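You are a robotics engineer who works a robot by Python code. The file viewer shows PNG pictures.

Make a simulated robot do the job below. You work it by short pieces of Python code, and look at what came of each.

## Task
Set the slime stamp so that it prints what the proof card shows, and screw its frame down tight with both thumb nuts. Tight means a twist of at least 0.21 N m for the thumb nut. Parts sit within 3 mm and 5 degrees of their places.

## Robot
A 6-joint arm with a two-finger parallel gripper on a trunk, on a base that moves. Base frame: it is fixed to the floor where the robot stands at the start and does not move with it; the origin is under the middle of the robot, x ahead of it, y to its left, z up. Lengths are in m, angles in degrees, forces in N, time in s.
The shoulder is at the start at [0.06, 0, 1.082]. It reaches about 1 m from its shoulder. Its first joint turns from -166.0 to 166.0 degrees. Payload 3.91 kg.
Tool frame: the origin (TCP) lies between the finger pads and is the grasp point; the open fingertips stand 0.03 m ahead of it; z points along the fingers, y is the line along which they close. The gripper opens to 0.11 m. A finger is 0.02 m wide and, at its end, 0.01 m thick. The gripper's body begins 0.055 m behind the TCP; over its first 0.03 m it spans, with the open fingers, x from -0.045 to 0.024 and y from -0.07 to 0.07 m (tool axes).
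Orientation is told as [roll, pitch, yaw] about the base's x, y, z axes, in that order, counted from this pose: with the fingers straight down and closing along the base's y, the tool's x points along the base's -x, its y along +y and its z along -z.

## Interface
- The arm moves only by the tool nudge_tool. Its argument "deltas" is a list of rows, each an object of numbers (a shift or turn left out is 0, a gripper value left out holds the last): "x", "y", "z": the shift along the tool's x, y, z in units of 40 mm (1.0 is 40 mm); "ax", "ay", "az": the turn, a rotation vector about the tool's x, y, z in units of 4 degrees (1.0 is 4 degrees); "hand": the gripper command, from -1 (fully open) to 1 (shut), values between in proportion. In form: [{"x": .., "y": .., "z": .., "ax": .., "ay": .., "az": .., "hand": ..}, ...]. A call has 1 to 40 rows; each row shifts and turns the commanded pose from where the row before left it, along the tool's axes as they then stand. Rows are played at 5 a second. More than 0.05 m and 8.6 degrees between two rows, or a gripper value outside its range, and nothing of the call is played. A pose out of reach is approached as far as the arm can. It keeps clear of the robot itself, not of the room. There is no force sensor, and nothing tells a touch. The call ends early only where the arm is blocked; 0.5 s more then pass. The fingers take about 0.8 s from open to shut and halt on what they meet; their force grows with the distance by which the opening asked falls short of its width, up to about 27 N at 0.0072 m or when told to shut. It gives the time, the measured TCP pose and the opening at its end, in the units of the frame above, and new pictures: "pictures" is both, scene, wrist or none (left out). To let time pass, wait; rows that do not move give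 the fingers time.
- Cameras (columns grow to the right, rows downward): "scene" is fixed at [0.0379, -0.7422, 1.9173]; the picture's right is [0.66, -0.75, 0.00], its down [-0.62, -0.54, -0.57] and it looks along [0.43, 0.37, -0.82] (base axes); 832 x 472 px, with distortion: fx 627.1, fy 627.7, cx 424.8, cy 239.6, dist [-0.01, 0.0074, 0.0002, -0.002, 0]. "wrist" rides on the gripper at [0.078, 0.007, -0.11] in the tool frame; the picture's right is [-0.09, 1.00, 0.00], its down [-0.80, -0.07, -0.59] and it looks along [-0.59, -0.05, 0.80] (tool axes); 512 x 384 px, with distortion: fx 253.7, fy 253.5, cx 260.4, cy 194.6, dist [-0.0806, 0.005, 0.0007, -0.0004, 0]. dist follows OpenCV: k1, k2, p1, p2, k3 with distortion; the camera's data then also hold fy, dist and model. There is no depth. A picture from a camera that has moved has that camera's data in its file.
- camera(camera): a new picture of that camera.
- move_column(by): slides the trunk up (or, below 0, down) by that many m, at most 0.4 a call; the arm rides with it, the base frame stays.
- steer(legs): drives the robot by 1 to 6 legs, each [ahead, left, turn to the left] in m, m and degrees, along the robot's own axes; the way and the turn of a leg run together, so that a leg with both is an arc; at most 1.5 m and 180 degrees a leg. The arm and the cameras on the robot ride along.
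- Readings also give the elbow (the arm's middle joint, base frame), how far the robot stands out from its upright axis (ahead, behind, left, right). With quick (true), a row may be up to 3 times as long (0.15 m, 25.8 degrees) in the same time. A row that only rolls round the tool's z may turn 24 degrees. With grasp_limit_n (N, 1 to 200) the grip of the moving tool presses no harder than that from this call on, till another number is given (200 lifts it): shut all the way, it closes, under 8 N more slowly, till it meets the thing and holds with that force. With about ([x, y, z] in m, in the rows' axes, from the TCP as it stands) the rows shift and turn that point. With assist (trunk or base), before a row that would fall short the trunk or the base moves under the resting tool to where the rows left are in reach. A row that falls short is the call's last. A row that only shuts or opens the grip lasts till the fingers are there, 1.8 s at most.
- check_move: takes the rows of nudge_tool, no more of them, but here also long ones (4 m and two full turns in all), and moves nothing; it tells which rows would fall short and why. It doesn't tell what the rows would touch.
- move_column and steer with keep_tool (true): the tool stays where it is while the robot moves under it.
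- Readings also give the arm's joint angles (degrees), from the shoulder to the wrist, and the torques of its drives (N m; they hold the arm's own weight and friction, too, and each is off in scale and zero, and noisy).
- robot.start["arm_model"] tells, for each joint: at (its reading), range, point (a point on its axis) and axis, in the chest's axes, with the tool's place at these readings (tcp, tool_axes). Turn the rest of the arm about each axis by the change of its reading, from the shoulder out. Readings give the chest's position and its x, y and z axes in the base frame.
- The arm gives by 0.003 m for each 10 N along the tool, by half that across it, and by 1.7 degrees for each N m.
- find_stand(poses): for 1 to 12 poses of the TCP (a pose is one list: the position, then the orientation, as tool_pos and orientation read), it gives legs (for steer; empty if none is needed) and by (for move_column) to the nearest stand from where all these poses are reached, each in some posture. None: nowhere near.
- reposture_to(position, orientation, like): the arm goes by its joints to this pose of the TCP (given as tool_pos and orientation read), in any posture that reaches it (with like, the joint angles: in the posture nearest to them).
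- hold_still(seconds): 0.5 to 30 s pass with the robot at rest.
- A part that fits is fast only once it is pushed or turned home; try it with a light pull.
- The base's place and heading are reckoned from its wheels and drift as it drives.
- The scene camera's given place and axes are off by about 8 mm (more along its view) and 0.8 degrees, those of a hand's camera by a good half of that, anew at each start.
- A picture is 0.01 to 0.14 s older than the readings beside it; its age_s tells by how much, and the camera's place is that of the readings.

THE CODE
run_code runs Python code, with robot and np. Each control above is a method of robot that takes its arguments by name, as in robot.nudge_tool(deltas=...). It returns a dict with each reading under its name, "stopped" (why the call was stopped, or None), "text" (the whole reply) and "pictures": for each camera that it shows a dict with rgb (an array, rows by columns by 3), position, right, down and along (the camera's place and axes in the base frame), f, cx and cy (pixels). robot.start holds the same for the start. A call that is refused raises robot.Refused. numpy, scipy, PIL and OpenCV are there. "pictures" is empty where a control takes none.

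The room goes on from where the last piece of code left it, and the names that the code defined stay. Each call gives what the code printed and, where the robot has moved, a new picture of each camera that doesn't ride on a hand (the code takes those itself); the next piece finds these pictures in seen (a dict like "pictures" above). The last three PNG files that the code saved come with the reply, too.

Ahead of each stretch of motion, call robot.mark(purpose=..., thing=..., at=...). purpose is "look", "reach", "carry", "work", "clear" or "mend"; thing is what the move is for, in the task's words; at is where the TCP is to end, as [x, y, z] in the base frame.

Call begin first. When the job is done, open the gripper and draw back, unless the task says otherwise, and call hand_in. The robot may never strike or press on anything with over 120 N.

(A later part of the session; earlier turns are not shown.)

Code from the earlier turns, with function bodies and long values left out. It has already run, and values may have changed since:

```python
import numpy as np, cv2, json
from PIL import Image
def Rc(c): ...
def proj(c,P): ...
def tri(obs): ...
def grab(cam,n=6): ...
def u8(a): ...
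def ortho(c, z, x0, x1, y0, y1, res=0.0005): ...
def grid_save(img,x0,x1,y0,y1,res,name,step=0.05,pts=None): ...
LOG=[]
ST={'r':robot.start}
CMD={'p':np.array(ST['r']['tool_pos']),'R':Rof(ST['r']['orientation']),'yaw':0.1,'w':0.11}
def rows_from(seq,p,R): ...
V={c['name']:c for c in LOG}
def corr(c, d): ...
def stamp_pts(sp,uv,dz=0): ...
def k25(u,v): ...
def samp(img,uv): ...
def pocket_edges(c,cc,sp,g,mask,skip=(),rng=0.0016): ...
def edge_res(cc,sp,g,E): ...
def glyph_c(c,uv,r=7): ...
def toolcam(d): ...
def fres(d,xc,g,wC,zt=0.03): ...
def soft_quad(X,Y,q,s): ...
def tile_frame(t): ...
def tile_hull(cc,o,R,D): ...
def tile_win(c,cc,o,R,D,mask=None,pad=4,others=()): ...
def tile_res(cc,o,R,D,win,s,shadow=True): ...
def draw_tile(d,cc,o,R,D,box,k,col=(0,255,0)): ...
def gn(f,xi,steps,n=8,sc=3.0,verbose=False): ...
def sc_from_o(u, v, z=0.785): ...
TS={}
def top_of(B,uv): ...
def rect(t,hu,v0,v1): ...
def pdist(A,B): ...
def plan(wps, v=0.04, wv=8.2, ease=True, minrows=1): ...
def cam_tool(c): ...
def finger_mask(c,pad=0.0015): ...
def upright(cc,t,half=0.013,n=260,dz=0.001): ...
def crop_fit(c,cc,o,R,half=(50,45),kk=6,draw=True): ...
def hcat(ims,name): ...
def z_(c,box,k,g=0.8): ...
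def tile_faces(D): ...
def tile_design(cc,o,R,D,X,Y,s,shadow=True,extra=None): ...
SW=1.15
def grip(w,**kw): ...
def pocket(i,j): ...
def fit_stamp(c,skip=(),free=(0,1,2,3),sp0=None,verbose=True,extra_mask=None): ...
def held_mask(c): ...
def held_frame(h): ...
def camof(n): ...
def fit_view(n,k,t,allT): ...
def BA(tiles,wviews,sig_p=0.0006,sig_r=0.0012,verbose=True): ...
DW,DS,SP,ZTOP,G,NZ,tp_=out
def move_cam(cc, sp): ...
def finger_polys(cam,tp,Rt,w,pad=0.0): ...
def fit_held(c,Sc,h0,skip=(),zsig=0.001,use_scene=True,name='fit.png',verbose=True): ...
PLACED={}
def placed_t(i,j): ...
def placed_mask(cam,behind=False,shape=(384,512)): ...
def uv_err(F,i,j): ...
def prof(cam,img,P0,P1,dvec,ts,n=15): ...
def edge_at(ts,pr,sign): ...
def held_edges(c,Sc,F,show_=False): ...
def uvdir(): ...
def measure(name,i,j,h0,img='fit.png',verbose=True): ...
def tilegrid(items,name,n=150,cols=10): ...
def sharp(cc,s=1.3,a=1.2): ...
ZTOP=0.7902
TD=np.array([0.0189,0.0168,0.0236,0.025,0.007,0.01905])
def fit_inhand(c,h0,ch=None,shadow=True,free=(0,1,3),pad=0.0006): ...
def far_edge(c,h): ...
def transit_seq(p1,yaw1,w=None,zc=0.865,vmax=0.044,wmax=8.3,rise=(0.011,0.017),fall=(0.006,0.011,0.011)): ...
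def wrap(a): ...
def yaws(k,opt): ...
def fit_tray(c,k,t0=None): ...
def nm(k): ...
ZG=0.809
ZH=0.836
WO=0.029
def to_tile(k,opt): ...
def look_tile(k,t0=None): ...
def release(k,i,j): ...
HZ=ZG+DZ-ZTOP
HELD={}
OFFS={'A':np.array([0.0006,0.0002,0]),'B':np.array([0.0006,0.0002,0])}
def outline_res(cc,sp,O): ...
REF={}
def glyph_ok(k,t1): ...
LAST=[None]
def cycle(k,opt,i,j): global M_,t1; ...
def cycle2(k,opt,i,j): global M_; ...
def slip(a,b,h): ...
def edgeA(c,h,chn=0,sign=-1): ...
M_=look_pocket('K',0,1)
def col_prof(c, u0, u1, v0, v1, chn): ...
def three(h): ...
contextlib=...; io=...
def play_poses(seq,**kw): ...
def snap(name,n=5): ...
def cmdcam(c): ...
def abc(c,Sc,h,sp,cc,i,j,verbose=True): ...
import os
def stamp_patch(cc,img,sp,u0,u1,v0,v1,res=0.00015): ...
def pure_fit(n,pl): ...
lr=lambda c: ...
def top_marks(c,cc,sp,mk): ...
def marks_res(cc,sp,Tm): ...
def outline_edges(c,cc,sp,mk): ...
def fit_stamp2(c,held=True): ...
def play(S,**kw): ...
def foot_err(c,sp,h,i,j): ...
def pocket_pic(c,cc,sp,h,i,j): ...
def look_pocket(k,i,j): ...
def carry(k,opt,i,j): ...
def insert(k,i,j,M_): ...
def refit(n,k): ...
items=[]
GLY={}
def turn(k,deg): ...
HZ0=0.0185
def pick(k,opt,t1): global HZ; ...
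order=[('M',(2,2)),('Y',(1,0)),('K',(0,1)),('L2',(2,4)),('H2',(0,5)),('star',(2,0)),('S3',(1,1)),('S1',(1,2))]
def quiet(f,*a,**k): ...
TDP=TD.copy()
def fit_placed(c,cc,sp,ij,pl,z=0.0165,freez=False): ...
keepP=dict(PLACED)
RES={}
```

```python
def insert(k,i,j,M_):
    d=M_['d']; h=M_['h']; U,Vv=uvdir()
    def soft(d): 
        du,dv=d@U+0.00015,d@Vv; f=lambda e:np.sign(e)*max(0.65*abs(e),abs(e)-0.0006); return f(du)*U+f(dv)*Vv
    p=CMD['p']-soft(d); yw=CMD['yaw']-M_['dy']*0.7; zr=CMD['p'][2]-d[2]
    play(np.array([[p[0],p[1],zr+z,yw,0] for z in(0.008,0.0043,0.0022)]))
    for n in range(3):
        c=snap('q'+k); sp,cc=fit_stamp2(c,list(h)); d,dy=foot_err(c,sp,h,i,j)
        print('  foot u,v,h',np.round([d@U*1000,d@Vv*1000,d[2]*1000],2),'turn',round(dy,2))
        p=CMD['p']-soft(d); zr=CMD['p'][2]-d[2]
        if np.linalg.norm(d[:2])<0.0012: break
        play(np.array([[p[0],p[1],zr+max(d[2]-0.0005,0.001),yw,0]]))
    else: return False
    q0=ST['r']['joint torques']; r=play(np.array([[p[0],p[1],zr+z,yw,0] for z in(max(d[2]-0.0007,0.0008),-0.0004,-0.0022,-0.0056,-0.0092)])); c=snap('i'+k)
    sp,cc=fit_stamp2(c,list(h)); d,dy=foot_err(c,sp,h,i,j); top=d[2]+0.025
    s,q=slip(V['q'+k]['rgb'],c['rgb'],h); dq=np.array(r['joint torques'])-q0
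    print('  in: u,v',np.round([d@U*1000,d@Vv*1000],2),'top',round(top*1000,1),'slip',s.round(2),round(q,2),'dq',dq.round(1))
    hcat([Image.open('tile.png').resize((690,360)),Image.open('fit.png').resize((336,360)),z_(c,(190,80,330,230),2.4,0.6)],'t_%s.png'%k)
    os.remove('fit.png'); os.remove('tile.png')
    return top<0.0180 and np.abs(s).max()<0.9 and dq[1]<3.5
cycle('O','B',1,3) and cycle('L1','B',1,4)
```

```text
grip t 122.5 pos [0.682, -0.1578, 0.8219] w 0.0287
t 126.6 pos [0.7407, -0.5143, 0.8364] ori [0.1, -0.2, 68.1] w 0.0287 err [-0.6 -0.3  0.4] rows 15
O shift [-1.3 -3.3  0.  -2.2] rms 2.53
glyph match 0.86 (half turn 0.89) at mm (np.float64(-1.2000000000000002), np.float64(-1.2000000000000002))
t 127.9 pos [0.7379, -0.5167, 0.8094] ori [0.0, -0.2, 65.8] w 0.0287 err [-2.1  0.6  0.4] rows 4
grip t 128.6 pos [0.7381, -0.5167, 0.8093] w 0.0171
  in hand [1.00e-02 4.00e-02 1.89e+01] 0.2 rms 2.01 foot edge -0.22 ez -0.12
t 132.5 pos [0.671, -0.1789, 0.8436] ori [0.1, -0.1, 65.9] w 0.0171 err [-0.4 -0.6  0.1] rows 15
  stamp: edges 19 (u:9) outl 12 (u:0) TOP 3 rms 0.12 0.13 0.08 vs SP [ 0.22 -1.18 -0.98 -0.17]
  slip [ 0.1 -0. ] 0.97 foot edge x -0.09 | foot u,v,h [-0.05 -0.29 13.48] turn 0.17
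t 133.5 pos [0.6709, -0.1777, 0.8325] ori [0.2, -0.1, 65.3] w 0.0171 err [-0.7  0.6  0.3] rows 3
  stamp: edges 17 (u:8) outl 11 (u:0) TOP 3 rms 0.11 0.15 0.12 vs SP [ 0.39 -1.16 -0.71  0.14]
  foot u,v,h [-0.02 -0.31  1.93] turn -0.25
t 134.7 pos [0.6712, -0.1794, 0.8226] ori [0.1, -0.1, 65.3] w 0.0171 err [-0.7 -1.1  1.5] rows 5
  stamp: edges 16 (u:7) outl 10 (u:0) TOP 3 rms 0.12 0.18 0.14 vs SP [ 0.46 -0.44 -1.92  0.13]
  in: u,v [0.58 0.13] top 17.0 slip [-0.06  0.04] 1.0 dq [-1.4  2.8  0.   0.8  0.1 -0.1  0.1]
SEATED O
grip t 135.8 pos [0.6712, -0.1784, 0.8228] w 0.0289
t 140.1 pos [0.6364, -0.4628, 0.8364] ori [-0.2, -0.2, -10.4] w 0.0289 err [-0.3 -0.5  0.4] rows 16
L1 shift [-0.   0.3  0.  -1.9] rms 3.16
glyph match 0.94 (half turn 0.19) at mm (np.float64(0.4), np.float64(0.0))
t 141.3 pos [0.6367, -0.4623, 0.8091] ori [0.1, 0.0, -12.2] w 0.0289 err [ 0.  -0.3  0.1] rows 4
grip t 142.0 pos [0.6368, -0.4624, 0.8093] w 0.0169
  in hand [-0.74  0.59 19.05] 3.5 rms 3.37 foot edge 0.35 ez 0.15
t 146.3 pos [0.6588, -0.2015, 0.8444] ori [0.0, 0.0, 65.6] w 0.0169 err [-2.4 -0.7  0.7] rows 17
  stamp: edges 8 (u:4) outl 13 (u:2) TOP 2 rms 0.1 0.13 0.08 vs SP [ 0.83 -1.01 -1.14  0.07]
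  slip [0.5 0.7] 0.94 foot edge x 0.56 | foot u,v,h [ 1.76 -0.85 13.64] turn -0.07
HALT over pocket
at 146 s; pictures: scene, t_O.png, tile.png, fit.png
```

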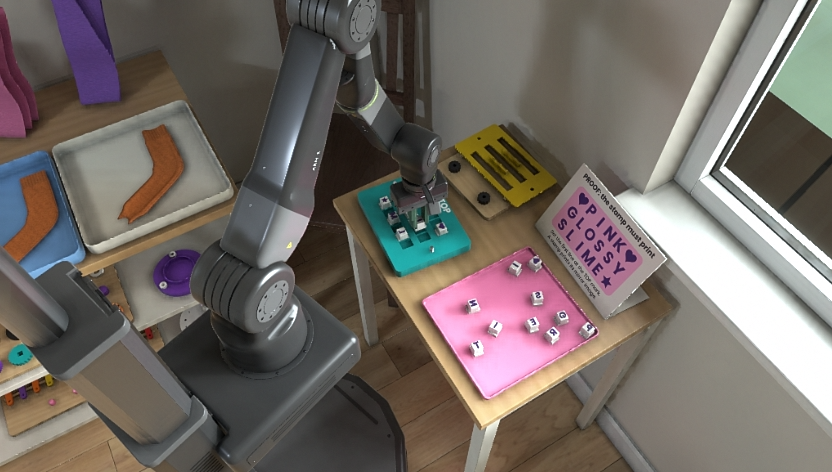

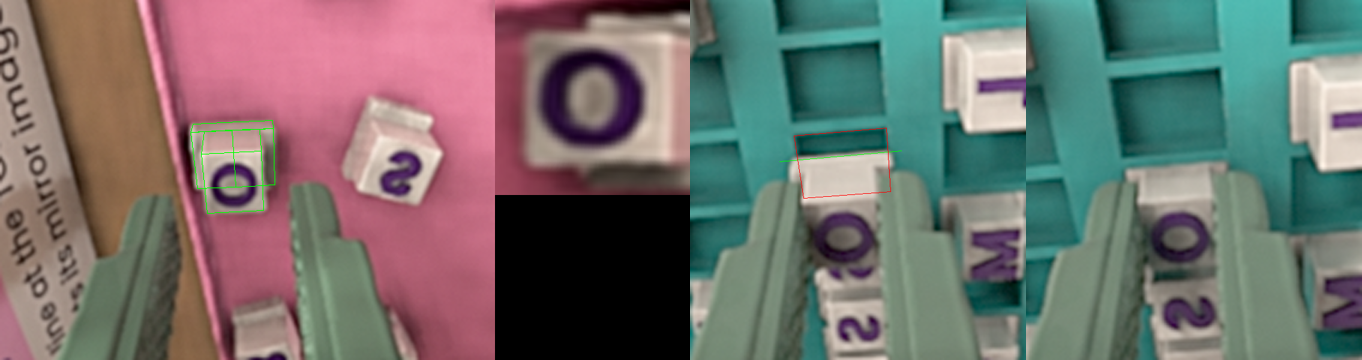

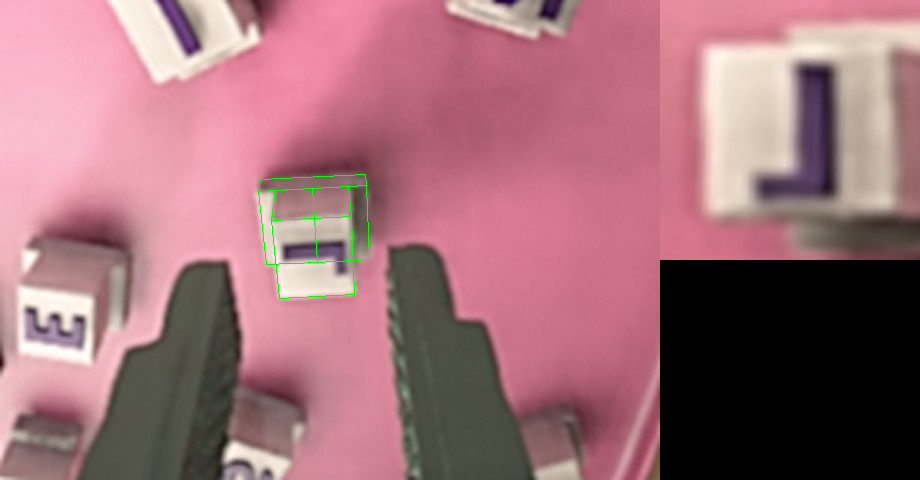

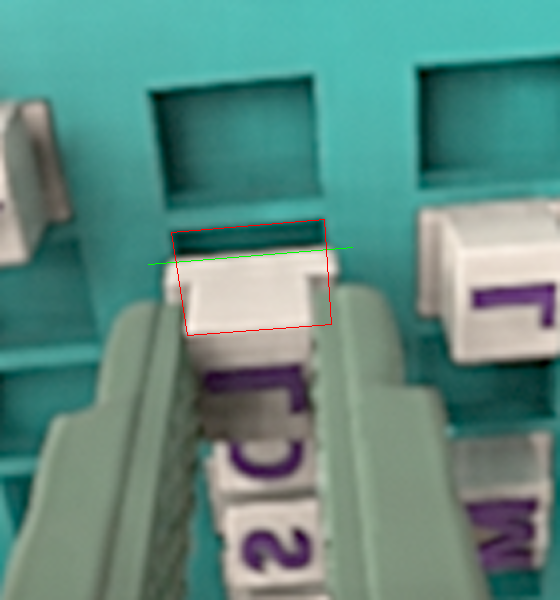

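```python
_pick2=pick
def pick(k,opt,t1):
    ok=_pick2(k,opt,t1); h=HELD[k]; h[0]=np.median([h[0],edgeA(V['g'+k],h,1),0.0]); return ok
if insert('L1',1,4,M_):
    LAST[0]=('L1',1,4); print('SEATED L1'); cycle('N','B',0,2)
```

```text
t 147.4 pos [0.6601, -0.2012, 0.8327] ori [0.0, 0.0, 65.6] w 0.0169 err [-2.2 -1.3  0.5] rows 3
  stamp: edges 7 (u:3) outl 12 (u:2) TOP 1 rms 0.14 0.16 0.11 vs SP [ 0.69 -0.24 -1.13  0.11]
  foot u,v,h [1.1  0.12 2.18] turn -0.06
t 148.5 pos [0.662, -0.201, 0.823] ori [0.1, 0.3, 65.7] w 0.0169 err [-0.5 -1.9  2.2] rows 5
  stamp: edges 6 (u:2) outl 11 (u:1) TOP 1 rms 0.11 0.22 0.17 vs SP [ 0.22  0.09 -2.37  0.09]
  in: u,v [0.39 0.62] top 17.0 slip [0.01 0.01] 1.0 dq [-1.6  1.7  0.1  0.1  0.4 -0.6  0. ]
SEATED L1
grip t 149.3 pos [0.6618, -0.1985, 0.8208] w 0.0287
t 152.0 pos [0.5902, -0.406, 0.8349] ori [0.0, 0.1, 59.8] w 0.0287 err [-1.7  0.1 -1.1] rows 11
N shift [ 1.4 -1.4  0.  -3.5] rms 3.47
glyph match 0.91 (half turn 0.89) at mm (np.float64(1.2000000000000002), np.float64(0.0))
t 153.8 pos [0.5931, -0.4076, 0.8091] ori [0.1, 0.2, 56.0] w 0.0287 err [-0.2 -0.1  0.1] rows 4
grip t 154.6 pos [0.5927, -0.4081, 0.8094] w 0.0167
  in hand [ 1.13  0.42 19.24] 1.5 rms 2.79 foot edge 0.19 ez 0.49
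t 158.3 pos [0.7182, -0.1744, 0.8449] ori [0.1, -0.1, 65.6] w 0.0167 err [-1.5 -0.8  1.1] rows 13
  stamp: edges 17 (u:6) outl 9 (u:0) TOP 2 rms 0.17 0.18 0.13 vs SP [-0.01 -0.9  -1.09  0.11]
  slip [-0.2 -0.1] 0.94 foot edge x 0.96 | foot u,v,h [ 1.06  0.02 13.59] turn -0.11
t 159.3 pos [0.7179, -0.1734, 0.8326] ori [0.0, -0.1, 65.6] w 0.0167 err [-2.1 -0.5  0.1] rows 3
  stamp: edges 16 (u:5) outl 8 (u:0) TOP 2 rms 0.16 0.21 0.18 vs SP [ 0.2  -0.45 -1.06  0.15]
  foot u,v,h [0.8  0.01 2.18] turn -0.08
t 160.4 pos [0.7194, -0.1732, 0.823] ori [0.0, -0.1, 65.6] w 0.0167 err [-0.8 -0.9  1.9] rows 5
  stamp: edges 15 (u:4) outl 7 (u:0) TOP 2 rms 0.16 0.27 0.18 vs SP [ 0.4  -0.21 -2.33  0.11]
  in: u,v [ 0.46 -0.09] top 17.1 slip [-0.15 -0.  ] 1.0 dq [ 1.   2.9  0.   1.1  0.2  0.1 -0. ]
SEATED N
at 160 s; pictures: scene, t_L1.png, t_N.png
```

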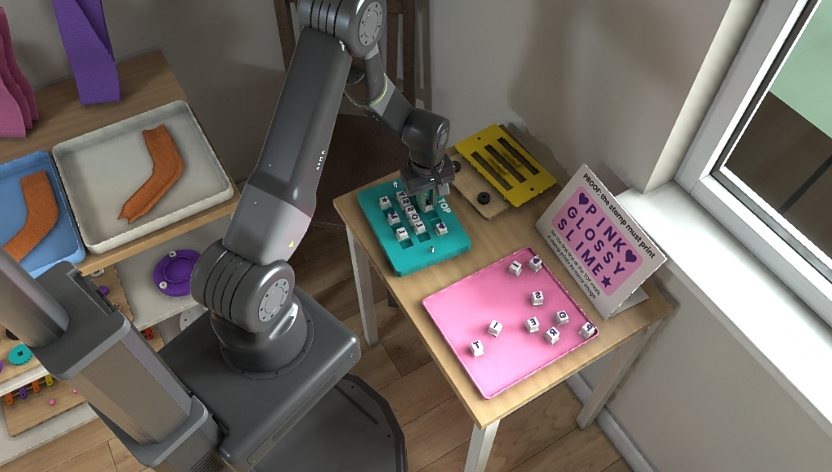

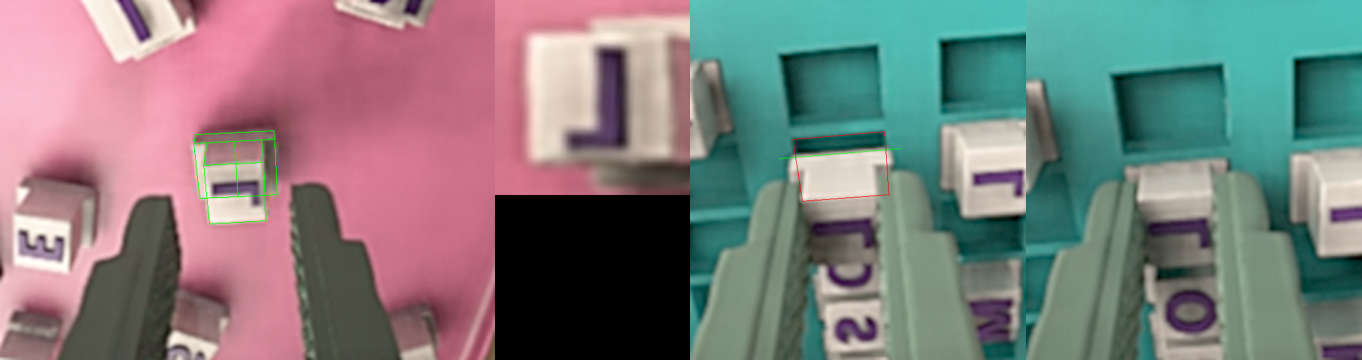

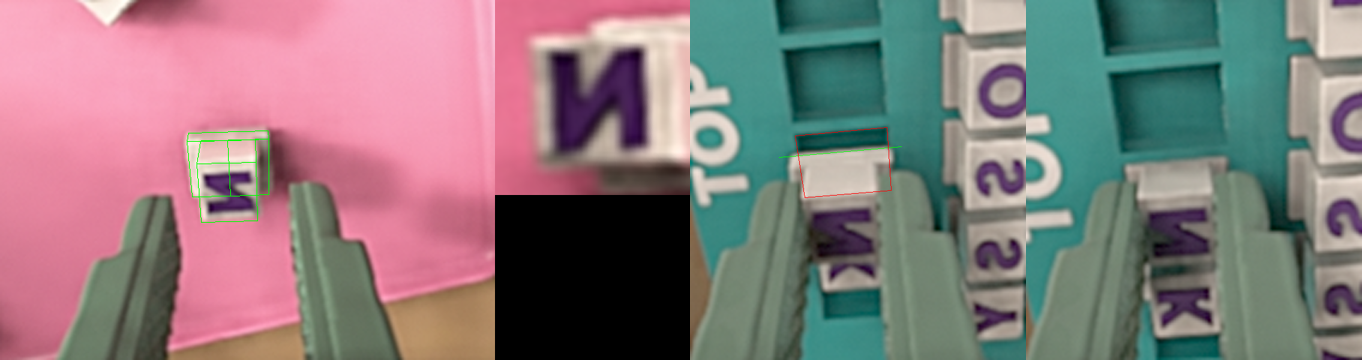

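```python
HZ0=0.0188
cycle('I1','B',0,3) and cycle('P','B',0,4)
```

```text
grip t 161.7 pos [0.7196, -0.1726, 0.8217] w 0.0288
t 165.7 pos [0.7219, -0.4207, 0.8356] ori [0.3, -0.2, 3.4] w 0.0288 err [-1.9 -0.7 -0.4] rows 14
I1 shift [ 0.9  1.2  0.  -0.6] rms 2.39
glyph match 0.87 (half turn 0.89) at mm (np.float64(1.6), np.float64(0.0))
t 166.8 pos [0.7236, -0.4189, 0.8074] ori [0.4, 0.0, 2.3] w 0.0288 err [-1.1 -0.1 -1.6] rows 4
grip t 167.6 pos [0.7237, -0.4187, 0.8077] w 0.0171
  in hand [ 0.41 -0.11 18.8 ] -0.1 rms 1.85 foot edge 0.55 ez -0.85
t 171.4 pos [0.7099, -0.1954, 0.8439] ori [0.0, -0.1, 65.5] w 0.0169 err [ 0.  -0.1  0.5] rows 15
  stamp: edges 14 (u:6) outl 10 (u:0) TOP 1 rms 0.12 0.24 0.22 vs SP [ 0.28 -0.93 -0.11  0.1 ]
  slip [-0.2  0.7] 0.95 foot edge x 0.7 | foot u,v,h [ 0.68 -0.29 12.61] turn -0.1
t 172.4 pos [0.7086, -0.1948, 0.835] ori [0.0, -0.1, 65.5] w 0.0169 err [-1.7  0.   2. ] rows 3
  stamp: edges 11 (u:3) outl 9 (u:0) TOP 0 rms 0.12 0.26 None vs SP [ 0.33 -0.59 -0.23  0.11]
  foot u,v,h [ 0.49 -0.01  2.33] turn -0.05
t 173.7 pos [0.709, -0.1959, 0.8236] ori [0.1, 0.0, 65.4] w 0.0169 err [-1.4 -1.4  2.1] rows 5
  stamp: edges 12 (u:4) outl 8 (u:0) TOP 0 rms 0.12 0.29 None vs SP [ 0.24 -0.16 -1.57  0.15]
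  in: u,v [0.45 0.25] top 17.1 slip [ 0.   -0.02] 1.0 dq [-0.8  1.7 -0.1 -0.4  0.1 -0.3  0. ]
SEATED I1
grip t 174.5 pos [0.7084, -0.1957, 0.8223] w 0.0292
t 178.7 pos [0.7001, -0.6178, 0.8363] ori [0.0, -0.3, 79.2] w 0.0292 err [-2.6 -0.5  0.3] rows 16
P shift [-1.2 -1.3  0.   2.5] rms 3.49
glyph match 0.75 (half turn 0.76) at mm (np.float64(-0.8), np.float64(-1.6))
t 180.0 pos [0.6985, -0.6181, 0.8086] ori [-0.3, 0.1, 81.9] w 0.0292 err [-3.   0.4 -0.4] rows 4
grip t 180.7 pos [0.6988, -0.6183, 0.8087] w 0.017
  in hand [-0.18 -0.   19.09] 0.1 rms 2.95 foot edge 0.1 ez -0.32
t 185.1 pos [0.6987, -0.2182, 0.845] ori [0.0, 0.0, 65.5] w 0.017 err [-1.1 -0.7  1.3] rows 17
  stamp: edges 7 (u:2) outl 11 (u:0) TOP 0 rms 0.14 0.2 None vs SP [ 0.05 -0.71 -0.28  0.05]
  slip [ 0.2 -0.2] 0.97 foot edge x 0.11 | foot u,v,h [ 5.700e-01 -1.000e-02  1.278e+01] turn -0.05
t 186.0 pos [0.6979, -0.2165, 0.8353] ori [0.0, 0.0, 65.5] w 0.017 err [-2.1  0.6  2.2] rows 3
  stamp: edges 7 (u:2) outl 9 (u:0) TOP 0 rms 0.12 0.21 None vs SP [ 0.3  -1.41 -0.15  0.05]
  foot u,v,h [-0.44 -0.52  2.07] turn -0.02
t 187.3 pos [0.6989, -0.2181, 0.8222] ori [0.0, 0.0, 65.5] w 0.017 err [-1.3 -0.7  0.4] rows 5
  stamp: edges 7 (u:2) outl 9 (u:0) TOP 0 rms 0.13 0.22 None vs SP [ 0.14 -0.47 -0.8   0.03]
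  in: u,v [0.53 0.37] top 16.5 slip [0.03 0.1 ] 1.0 dq [ 0.3  0.5 -0.2  0.3  0.  -0.   0. ]
SEATED P
at 187 s; pictures: scene, t_I1.png, t_P.png
```

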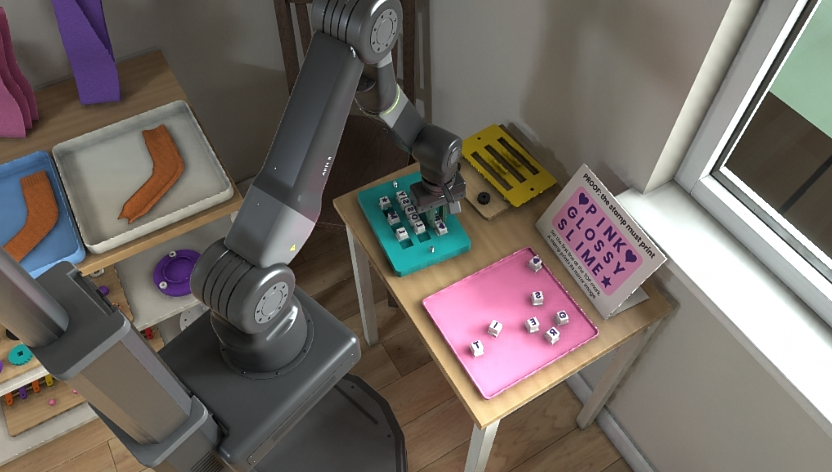

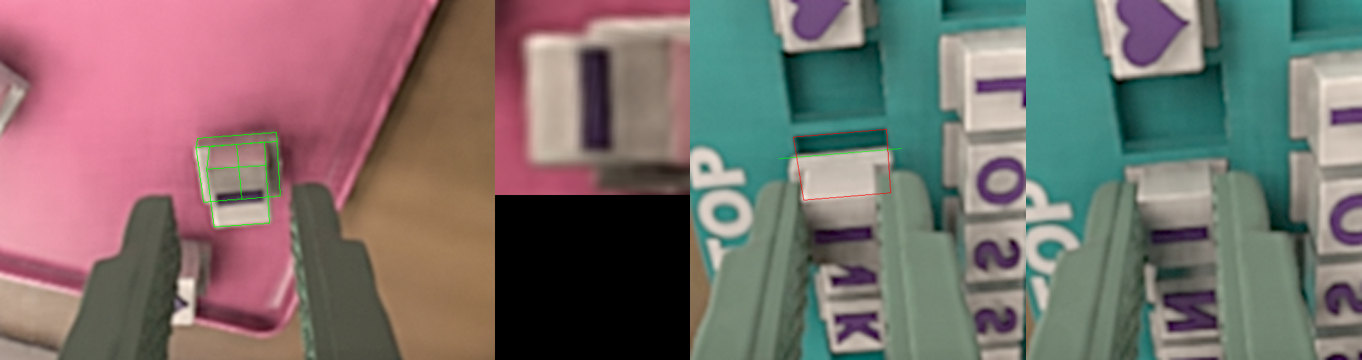

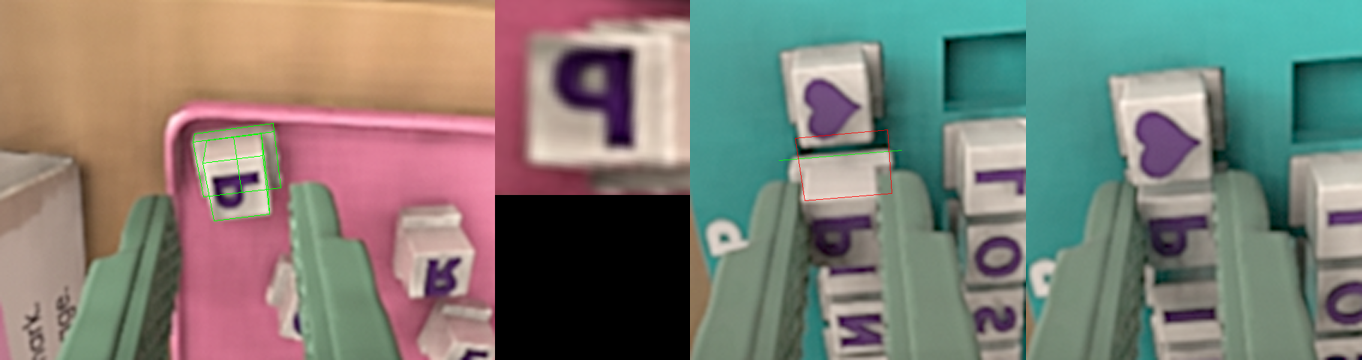

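```python
cycle('H1','B',0,0) and cycle('G','A',1,5)
```

```text
grip t 188.3 pos [0.6978, -0.2176, 0.822] w 0.029
t 192.2 pos [0.7592, -0.4458, 0.8353] ori [0.3, 0.0, -8.8] w 0.029 err [-2.5 -1.3 -0.7] rows 15
H1 shift [ 2.1  1.2  0.  -1. ] rms 3.11
glyph match 0.89 (half turn 0.71) at mm (np.float64(1.6), np.float64(0.0))
t 193.3 pos [0.7624, -0.4452, 0.8099] ori [0.3, 0.1, -9.5] w 0.029 err [-1.3 -1.9  0.9] rows 4
grip t 194.3 pos [0.7615, -0.4431, 0.8086] w 0.0168
  in hand [ 0.63 -0.2  19.33] 2.9 rms 1.89 foot edge 0.76 ez 0.13
t 198.5 pos [0.7377, -0.1282, 0.8446] ori [0.1, 0.0, 65.4] w 0.0168 err [-2.   1.3  0.7] rows 16
  stamp: edges 5 (u:1) outl 11 (u:4) TOP 3 rms 0.22 0.11 0.13 vs SP [ 0.16 -1.41 -0.71  0.19]
  slip [0.4 1. ] 0.9 foot edge x 0.84 | foot u,v,h [ 0.16 -0.16 13.21] turn -0.19
t 199.4 pos [0.7385, -0.1296, 0.8344] ori [0.1, 0.0, 65.4] w 0.0168 err [-1.4 -0.3  1.5] rows 3
  stamp: edges 5 (u:1) outl 10 (u:3) TOP 3 rms 0.27 0.14 0.13 vs SP [ 1.14 -1.21 -0.83  0.32]
  foot u,v,h [ 0.64 -0.74  2.32] turn -0.18
t 200.7 pos [0.7388, -0.1287, 0.8241] ori [-0.1, 0.0, 65.4] w 0.0168 err [-1.7  0.4  2.7] rows 5
  stamp: edges 5 (u:1) outl 9 (u:3) TOP 3 rms 0.31 0.19 0.18 vs SP [ 0.55 -0.6  -1.94  0.31]
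  in: u,v [0.43 0.52] top 16.9 slip [0.01 0.05] 1.0 dq [-0.5  2.   0.   0.6  0.3 -0.   0. ]
SEATED H1
grip t 201.5 pos [0.7389, -0.1304, 0.8215] w 0.0289
t 205.9 pos [0.6887, -0.5627, 0.836] ori [0.2, -0.4, 60.2] w 0.0289 err [-2.5  0.   0. ] rows 16
G shift [-0.1 -0.9  0.  -1.3] rms 2.78
glyph match 0.82 (half turn 0.65) at mm (np.float64(1.2000000000000002), np.float64(1.6))
t 207.1 pos [0.6883, -0.5628, 0.8097] ori [0.0, -0.3, 58.7] w 0.0289 err [-2.8  0.8  0.7] rows 4
grip t 207.8 pos [0.6881, -0.5625, 0.8099] w 0.0167
  in hand [-0.15  0.35 19.72] 0.9 rms 2.01 foot edge -0.07 ez 0.82
t 214.5 pos [0.6513, -0.2211, 0.8451] ori [0.1, 0.0, -114.4] w 0.0167 err [-1.1  0.2  0.8] rows 28
  stamp: edges 3 (u:1) outl 10 (u:0) TOP 2 rms 0.08 0.11 0.08 vs SP [ 0.92 -0.69 -0.2   0.07]
  slip [ 0.1 -0.3] 0.72 foot edge x -0.18 | foot u,v,h [ 1.00e-02 -5.70e-01  1.27e+01] turn -0.07
t 215.4 pos [0.6522, -0.2213, 0.8337] ori [0.1, 0.0, -114.4] w 0.0167 err [-0.6  0.1 -0.1] rows 3
  stamp: edges 3 (u:1) outl 10 (u:0) TOP 2 rms 0.1 0.09 0.13 vs SP [ 0.98 -0.47 -1.3   0.09]
  foot u,v,h [ 0.13 -0.19  3.3 ] turn -0.05
t 216.8 pos [0.6524, -0.2206, 0.8233] ori [0.1, -0.1, -114.4] w 0.0167 err [-0.6  0.7  2. ] rows 5
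  stamp: edges 3 (u:1) outl 10 (u:0) TOP 2 rms 0.1 0.08 0.1 vs SP [ 0.83 -0.72 -2.24  0.09]
  in: u,v [-0.34 -0.03] top 16.7 slip [-0.01 -0.01] 1.0 dq [ 1.3  2.2 -0.   0.4 -0.   0.   0. ]
SEATED G
at 217 s; pictures: scene, t_H1.png, t_G.png
```

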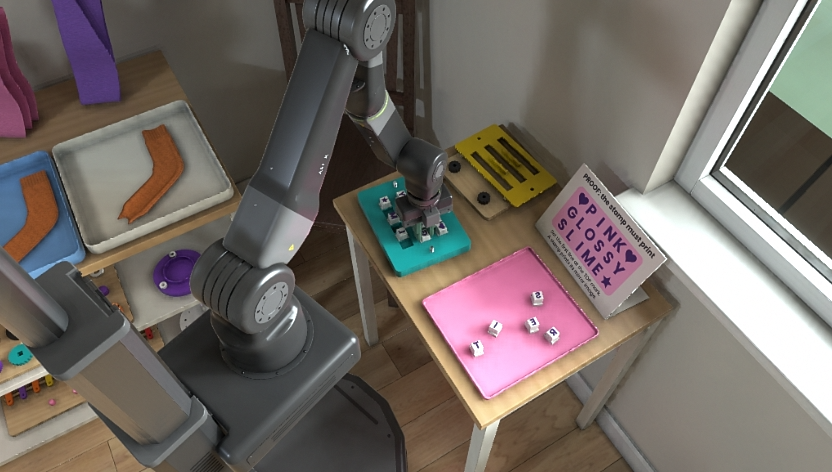

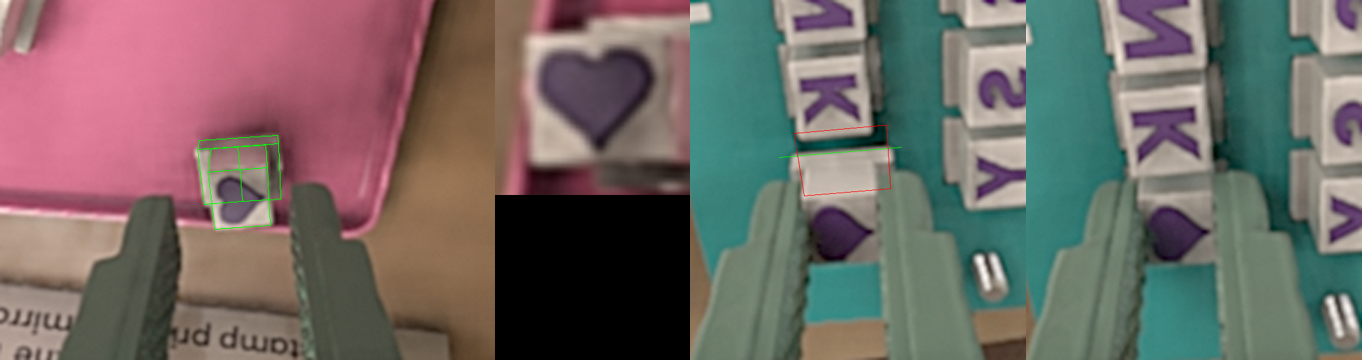

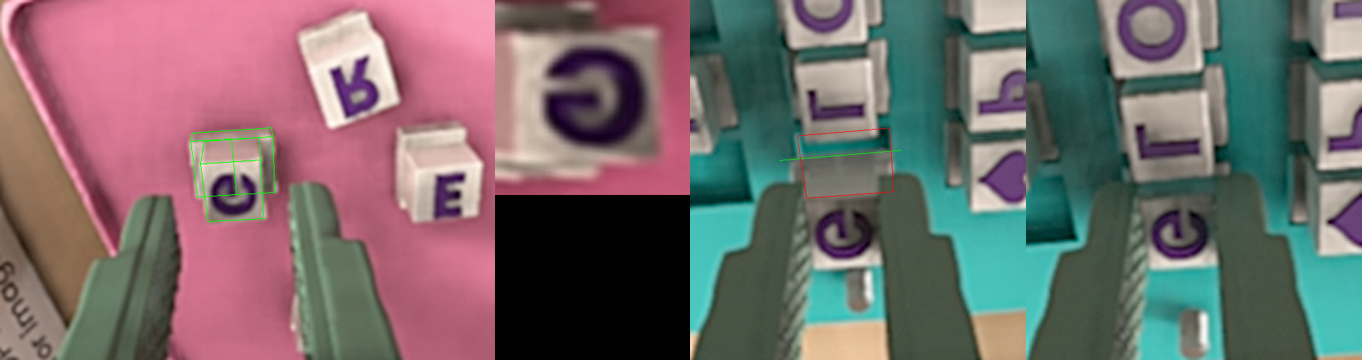

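```python
def insert(k,i,j,M_):
    d=M_['d']; h=M_['h']; U,Vv=uvdir(); aim=CMD['R'][:,0]*0.00045
    def soft(d): 
        d=d-aim; f=lambda e:np.sign(e)*max(0.65*abs(e),abs(e)-0.0006); return f(d@U)*U+f(d@Vv)*Vv
    p=CMD['p']-soft(d); yw=CMD['yaw']-M_['dy']*0.7; zr=CMD['p'][2]-d[2]
    play(np.array([[p[0],p[1],zr+z,yw,0] for z in(0.008,0.0043,0.0022)]))
    for n in range(3):
        c=snap('q'+k); sp,cc=fit_stamp2(c,list(h)); d,dy=foot_err(c,sp,h,i,j)
        print('  foot u,v,h',np.round([d@U*1000,d@Vv*1000,d[2]*1000],2),'turn',round(dy,2))
        p=CMD['p']-soft(d); zr=CMD['p'][2]-d[2]
        if np.linalg.norm((d-aim)[:2])<0.0013: break
        play(np.array([[p[0],p[1],zr+max(d[2]-0.0005,0.001),yw,0]]))
    else: return False
    q0=ST['r']['joint torques']; r=play(np.array([[p[0],p[1],zr+z,yw,0] for z in(max(d[2]-0.0007,0.0008),-0.0004,-0.0022,-0.0056,-0.0090)])); c=snap('i'+k)
    sp,cc=fit_stamp2(c,list(h)); d,dy=foot_err(c,sp,h,i,j); top=d[2]+0.025
    s,q=slip(V['q'+k]['rgb'],c['rgb'],h); dq=np.array(r['joint torques'])-q0
    print('  in: u,v',np.round([d@U*1000,d@Vv*1000],2),'top',round(top*1000,1),'slip',s.round(2),round(q,2),'dq',dq.round(1))
    hcat([Image.open('tile.png').resize((690,360)),Image.open('fit.png').resize((336,360)),z_(c,(190,80,330,230),2.4,0.6)],'t_%s.png'%k)
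    os.remove('fit.png'); os.remove('tile.png')
    return top<0.0180 and np.abs(s).max()<0.9 and dq[1]<3.5
OFFS['A']=np.array([0.0009,-0.0002,0])
cycle('S2','A',2,5) and cycle('I2','A',2,3)
```

```text
grip t 217.7 pos [0.6516, -0.2216, 0.8222] w 0.0291
t 221.5 pos [0.6929, -0.4982, 0.836] ori [0.2, 0.1, -41.8] w 0.0291 err [-1.6 -0.3  0. ] rows 15
S2 shift [1.9 1.1 0.  0.6] rms 3.22
glyph match 0.9 (half turn 0.91) at mm (np.float64(-0.8), np.float64(0.0))
t 222.6 pos [0.6957, -0.4971, 0.8086] ori [0.3, 0.2, -41.4] w 0.0291 err [-0.7 -0.3 -0.4] rows 4
grip t 223.4 pos [0.6942, -0.4959, 0.8085] w 0.0169
  in hand [-0.72  0.25 19.2 ] -0.5 rms 3.18 foot edge -0.54 ez -0.11
t 227.8 pos [0.6136, -0.2011, 0.8442] ori [-0.1, 0.0, -114.6] w 0.0169 err [-1.2  2.3  0.4] rows 16
  stamp: edges 2 (u:0) outl 11 (u:4) TOP 2 rms 0.11 0.22 0.06 vs SP [ 1.17 -0.98 -0.08  0.09]
  slip [0.3 0.1] 0.84 foot edge x -1.59 | foot u,v,h [ 0.38 -0.66 12.58] turn -0.09
t 228.7 pos [0.6144, -0.2043, 0.8329] ori [-0.1, 0.0, -114.6] w 0.0169 err [-1.  -1.3 -0.5] rows 3
  stamp: edges 2 (u:0) outl 11 (u:4) TOP 2 rms 0.12 0.24 0.09 vs SP [ 1.76 -0.34  0.11  0.15]
  foot u,v,h [ 0.63 -0.56  2.  ] turn -0.08
t 230.1 pos [0.6153, -0.203, 0.8236] ori [-0.3, 0.0, -114.5] w 0.0169 err [-0.7 -0.5  1.2] rows 5
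  stamp: edges 2 (u:0) outl 10 (u:3) TOP 2 rms 0.16 0.3 0.07 vs SP [ 1.78  0.03 -0.24  0.08]
  in: u,v [0.32 0.01] top 16.3 slip [-0.05  0.02] 1.0 dq [-0.2  0.3  0.  -1.7 -0.  -0.5  0. ]
SEATED S2
grip t 231.1 pos [0.6147, -0.202, 0.8223] w 0.0288
t 234.5 pos [0.5808, -0.4726, 0.8353] ori [-0.1, -0.1, -80.8] w 0.0288 err [-1.8 -0.2 -0.7] rows 13
I2 shift [1.9 0.5 0.  0.5] rms 3.34
glyph match 0.91 (half turn 0.91) at mm (np.float64(-0.4), np.float64(0.4))
t 235.7 pos [0.5828, -0.4734, 0.8093] ori [-0.2, 0.0, -80.3] w 0.0288 err [-1.7 -1.5  0.3] rows 4
grip t 236.5 pos [0.583, -0.4735, 0.8095] w 0.0166
  in hand [-0.4  -0.03 19.28] 0.1 rms 3.35 foot edge -0.08 ez 0.02
t 240.5 pos [0.6341, -0.1608, 0.8438] ori [-0.1, 0.3, -114.5] w 0.0166 err [-0.3 -0.7 -0.1] rows 15
  stamp: edges 3 (u:1) outl 8 (u:0) TOP 3 rms 0.12 0.33 0.11 vs SP [ 0.84 -0.54  0.21  0.06]
  slip [-0.8 -0. ] 0.99 foot edge x -0.92 | foot u,v,h [ 0.46 -0.1  12.29] turn -0.06
t 241.6 pos [0.6327, -0.1607, 0.8348] ori [-0.1, 0.3, -114.5] w 0.0166 err [-2.  -1.2  1. ] rows 3
  stamp: edges 2 (u:0) outl 7 (u:0) TOP 3 rms 0.12 0.28 0.08 vs SP [ 1.21 -0.51 -0.02  0.15]
  foot u,v,h [-0.03 -0.37  2.43] turn -0.11
t 242.8 pos [0.6337, -0.1588, 0.823] ori [-0.1, 0.1, -114.5] w 0.0166 err [-1.3  0.6  0.6] rows 5
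  stamp: edges 2 (u:0) outl 7 (u:0) TOP 3 rms 0.14 0.3 0.1 vs SP [ 1.2  -0.28 -0.06  0.13]
  in: u,v [-0.08 -0.02] top 16.0 slip [0.07 0.01] 1.0 dq [-0.1 -0.4  0.1 -0.2  0.1 -0.4 -0. ]
SEATED I2
at 243 s; pictures: scene, t_S2.png, t_I2.png
```

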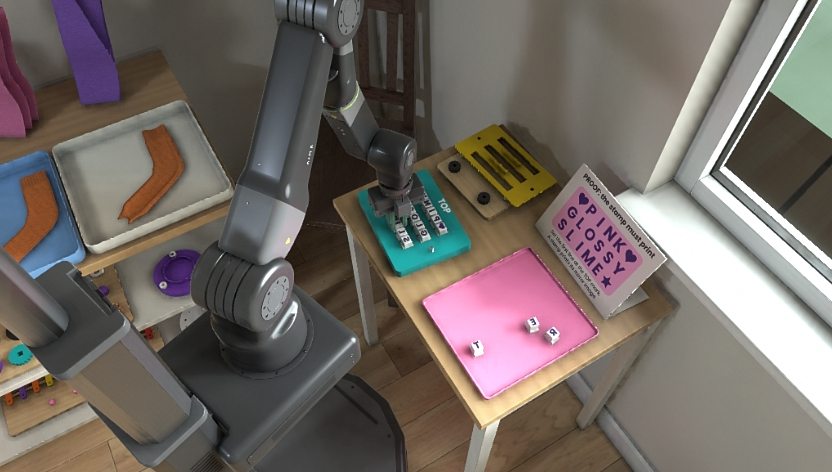

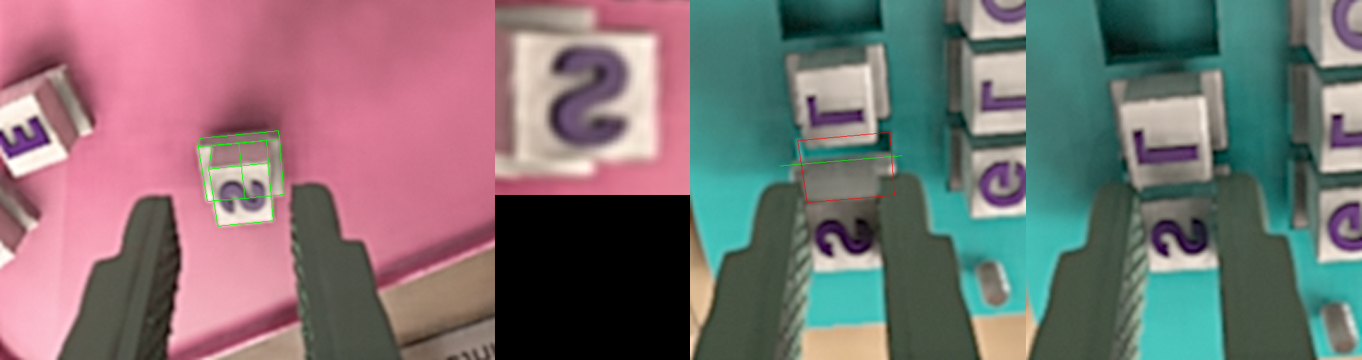

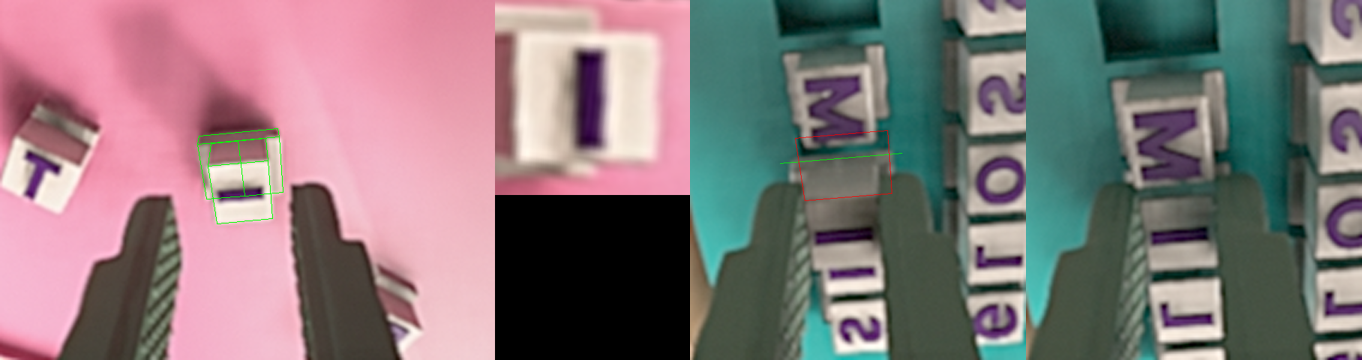

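```python
for k in('E','R'):
    t,_=refit('hG',k); print(k,((t-TS[k])*[1000,1000,0,57.3]).round(1)); TS[k]=t
dd=min(pdist(rect(TS['E'],0.0105,s*0.0145,s*0.0265),rect(TS['R'],0.0095,-0.0125,0.0125)) for s in(1,-1)); print('room mm',dd*1000)
if dd>0.002: cycle('E','A',2,1)
```

```text
E [ 1.7 -2.6  0.  -0.6]
R [-1.2 -2.7  0.   2.5]
room mm 3.047486145341116
grip t 243.8 pos [0.6342, -0.1585, 0.8228] w 0.0289
t 248.3 pos [0.6369, -0.5264, 0.8358] ori [0.0, -0.1, -27.5] w 0.0289 err [-2.5  1.  -0.2] rows 17
E shift [-0.6  1.9  0.  -0.5] rms 2.96
glyph match 0.87 (half turn 0.73) at mm (np.float64(0.0), np.float64(-0.8))
t 249.5 pos [0.6374, -0.5259, 0.8092] ori [0.0, 0.0, -28.0] w 0.0289 err [-1.4 -0.4  0.2] rows 4
grip t 250.3 pos [0.6375, -0.5259, 0.8092] w 0.017
  in hand [-0.9   0.41 19.39] -0.9 rms 4.32 foot edge 0.8 ez 0.23
t 254.7 pos [0.6532, -0.1158, 0.8445] ori [0.1, 0.3, -114.5] w 0.017 err [-1.   0.6  0.5] rows 18
  stamp: edges 0 (u:0) outl 8 (u:0) TOP 3 rms None 0.3 0.19 vs SP [ 0.66 -1.15 -0.33  0.23]
  slip [ 0.4 -0.1] 0.9 foot edge x -0.19 | foot u,v,h [-0.94 -0.03 12.83] turn -0.23
t 255.6 pos [0.6541, -0.1162, 0.8341] ori [0.1, 0.3, -114.5] w 0.017 err [0.  0.5 0.7] rows 3
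  stamp: edges 0 (u:0) outl 8 (u:0) TOP 3 rms None 0.36 0.2 vs SP [-0.16 -0.95 -0.57  0.34]
  foot u,v,h [-0.86  0.89  2.44] turn -0.18
t 256.8 pos [0.652, -0.1167, 0.8238] ori [0.0, 0.3, -114.5] w 0.017 err [-1.4  0.   1.9] rows 5
  stamp: edges 0 (u:0) outl 6 (u:0) TOP 3 rms None 0.39 0.25 vs SP [ 0.59 -0.13 -1.09  0.16]
  in: u,v [ 0.6  -0.14] top 16.5 slip [ 0.01 -0.02] 1.0 dq [-0.1  1.1 -0.1 -0.6 -0.1 -0.4  0. ]
SEATED E
at 257 s; pictures: scene, t_E.png
```

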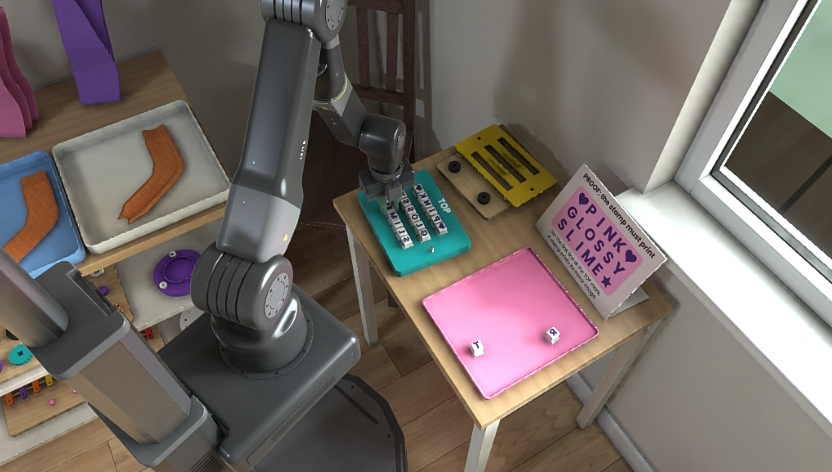

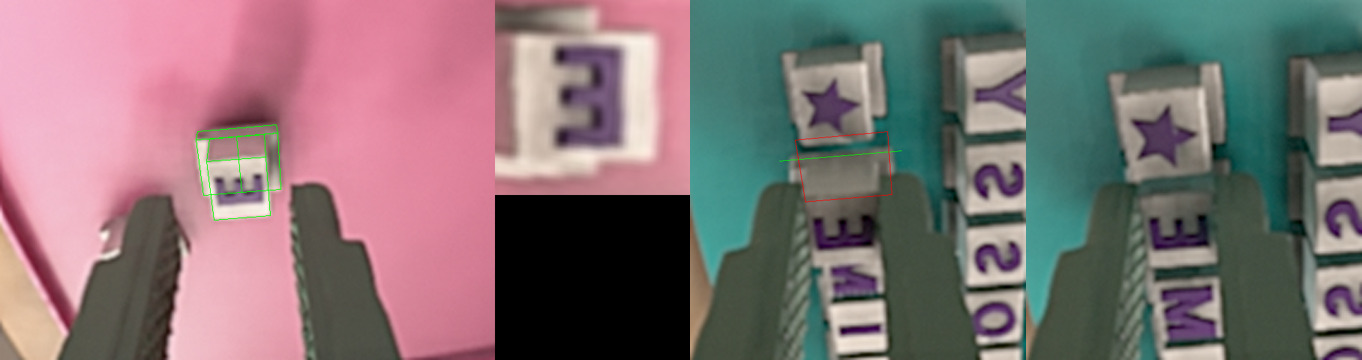

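```python
Snow=grab('scene',10); V['Sf']=Snow; cS=corr(Snow,DS)
def c1(u,v): return np.array([425+(u+.5)/10-.5,115+(v+.5)/10-.5])
cA,cB,cd=[corr(V[n],DW+NZ[n]) for n in('A','B','drive')]
print('hole L',tri([(cS,c1(540,233)),(cA,k25(1038,499)),(cd,k25(610,570))]))
print('hole R',tri([(cS,c1(1070,744)),(cB,k25(1174,462))]))
print('nut L',tri([(cS,c1(295,502)),(cA,k25(919,426)),(cB,k25(1168,74)),(cd,k25(582,465))]))
print('nut R',tri([(cS,c1(590,818)),(cA,k25(756,526)),(cB,k25(1037,353)),(cd,k25(426,444))]))
def gam(a,g=0.65): return 255*(np.clip(a,0,255)/255)**g
b=(0.78,1.06,-0.37,-0.09); res=0.0004
grid_save(gam(ortho(sharp(cS,0.9,0.8),0.795,*b,res=res)),*b,res,'a.png',step=0.02); grid_save(gam(ortho(sharp(cd),0.795,*b,res=res)),*b,res,'b.png',step=0.02)
hcat([Image.open('a.png'),Image.open('b.png')],'o.png'); os.remove('a.png'); os.remove('b.png')
hcat([z_(V['B'],(370,0,512,210),3.5,0.7),z_(V['pK'],(370,0,512,250),3,0.7),z_(V['pH2'],(370,0,512,250),3,0.7)],'z.png')
```

```text
hole L (array([ 0.97003411, -0.12743122,  0.78522149]), [array([ 0. , -0.1]), array([-0.2, -0.1]), array([-0.,  0.])])
hole R (array([ 0.92293928, -0.3216535 ,  0.78596616]), [array([ 0.2, -0.4]), array([-0.8, -0.1])])
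nut L (array([ 0.86228783, -0.13681104,  0.78353054]), [array([ 0., -0.]), array([ 0.1, -0.4]), array([-0.3, -0.9]), array([-0.6,  0.4])])
nut R (array([ 0.83150237, -0.25012583,  0.78478876]), [array([ 0. , -0.1]), array([ 0.2, -0.3]), array([-0.1, -0.7]), array([-0.8,  0.2])])
at 257 s; pictures: o.png, z.png
```

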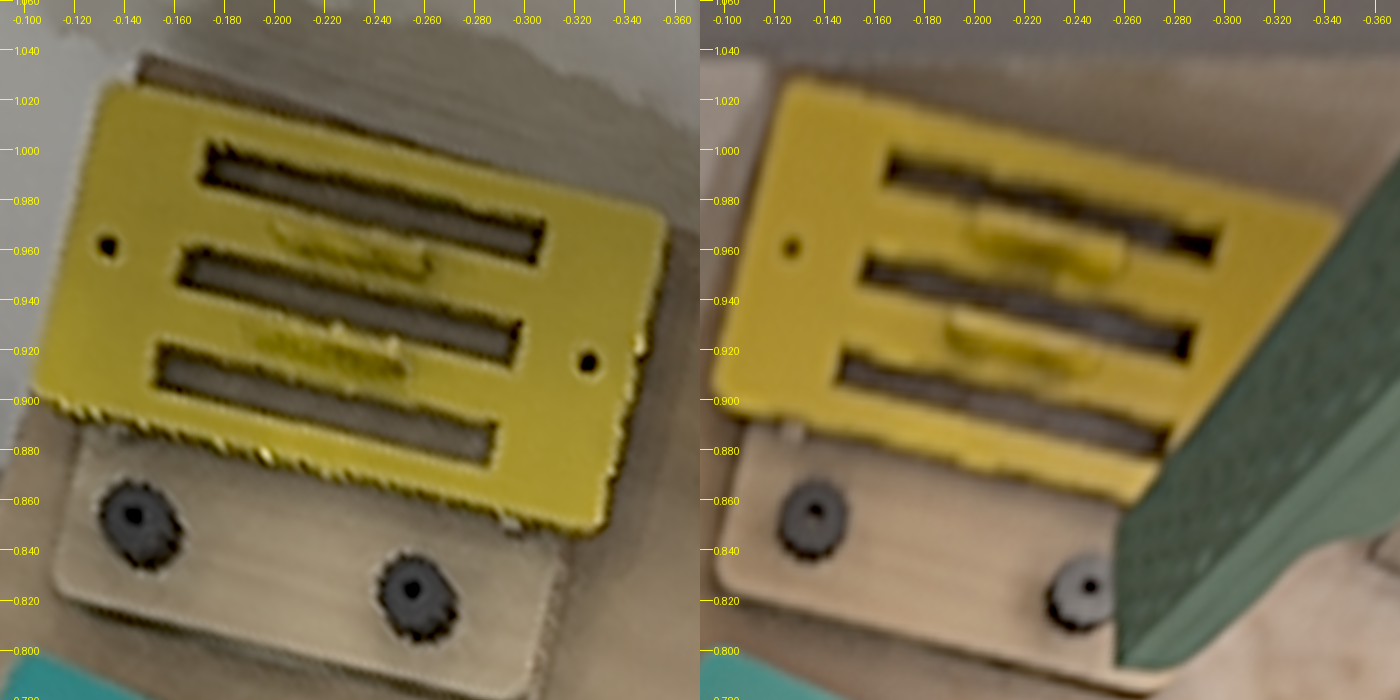

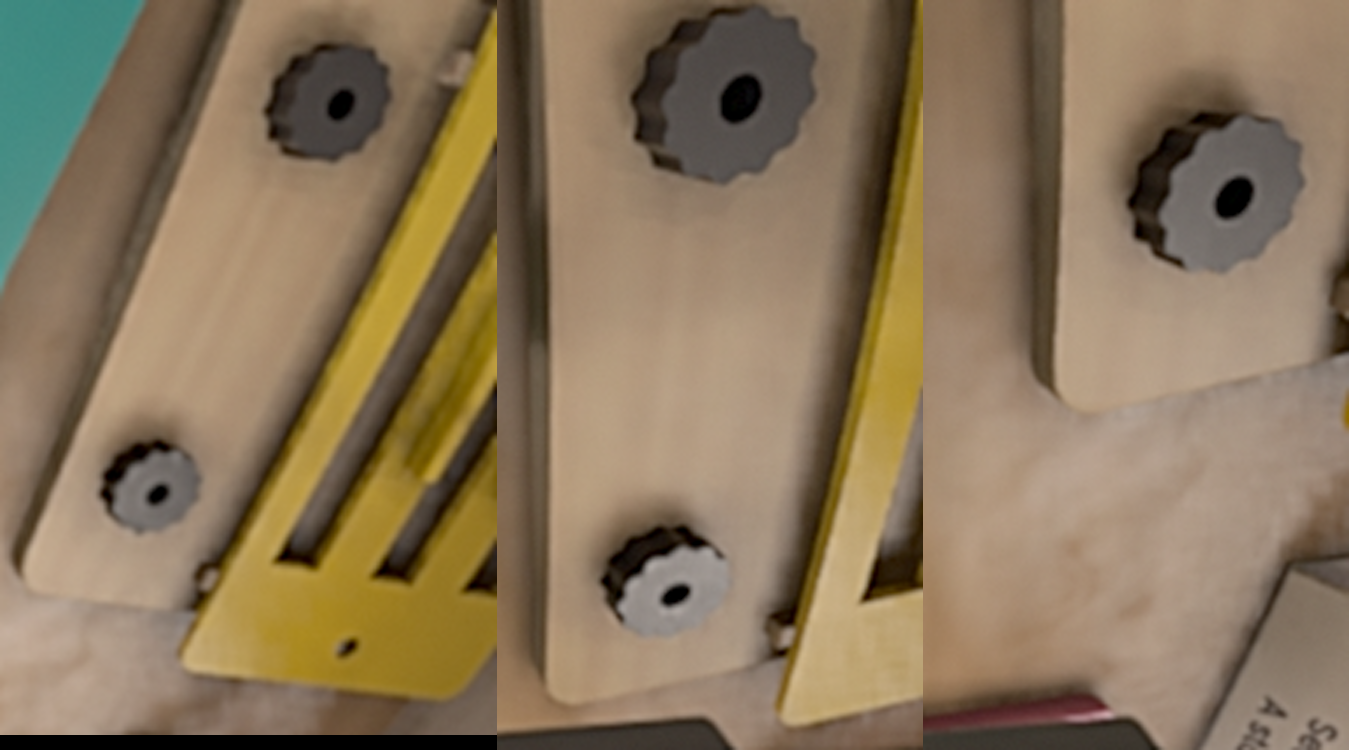

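```python
FP=np.array([0.9465,-0.2245,0.7857,np.radians(-13.6)])
ribs=stamp_pts(FP,[(0,-0.021),(0,0.021)],0.01); cand=[]
for c_ in LOG:
    cc_=cmdcam(c_) if 'cmd' in c_ else corr(c_,DW); q=(ribs-cc_['position'])@Rc(cc_).T
    if (q[:,2]<0.05).any() or (np.hypot(q[:,0],q[:,1])/q[:,2]>1.3).any(): continue
    uv=proj(cc_,ribs)
    if 10<uv[0,0]<502 and 5<uv[0,1]<270 and finger_mask(c_)[int(uv[0,1]),int(uv[0,0])]: cand.append((round(float(np.linalg.norm(q[0])),3),c_['name'],uv[0].round()))
print(sorted(cand,key=lambda a:a[0]))
ims=[]
for dd,n,uv in sorted(cand,key=lambda a:a[0])[:4]:
    u=int(np.clip(uv[0],45,467)); v=int(np.clip(uv[1],45,300)); ims.append(z_(V[n],(u-45,v-45,u+45,v+45),4.5,0.7))
hcat(ims,'z.png')
Image.fromarray(u8(gam(Snow['rgb'][140:182,478:530],0.7)*1.3)).resize((52*20,42*20),Image.BICUBIC).save('s.png')
```

```text
[(0.284, 'qN', array([ 11., 230.])), (0.289, 'iI1', array([ 19., 259.])), (0.29, 'pN', array([ 21., 222.])), (0.295, 'qI1', array([ 28., 250.])), (0.3, 'pI1', array([ 36., 242.])), (0.344, 'pL1', array([ 17., 261.])), (0.531, 'drive', array([196., 219.]))]
at 257 s; pictures: z.png, s.png
```

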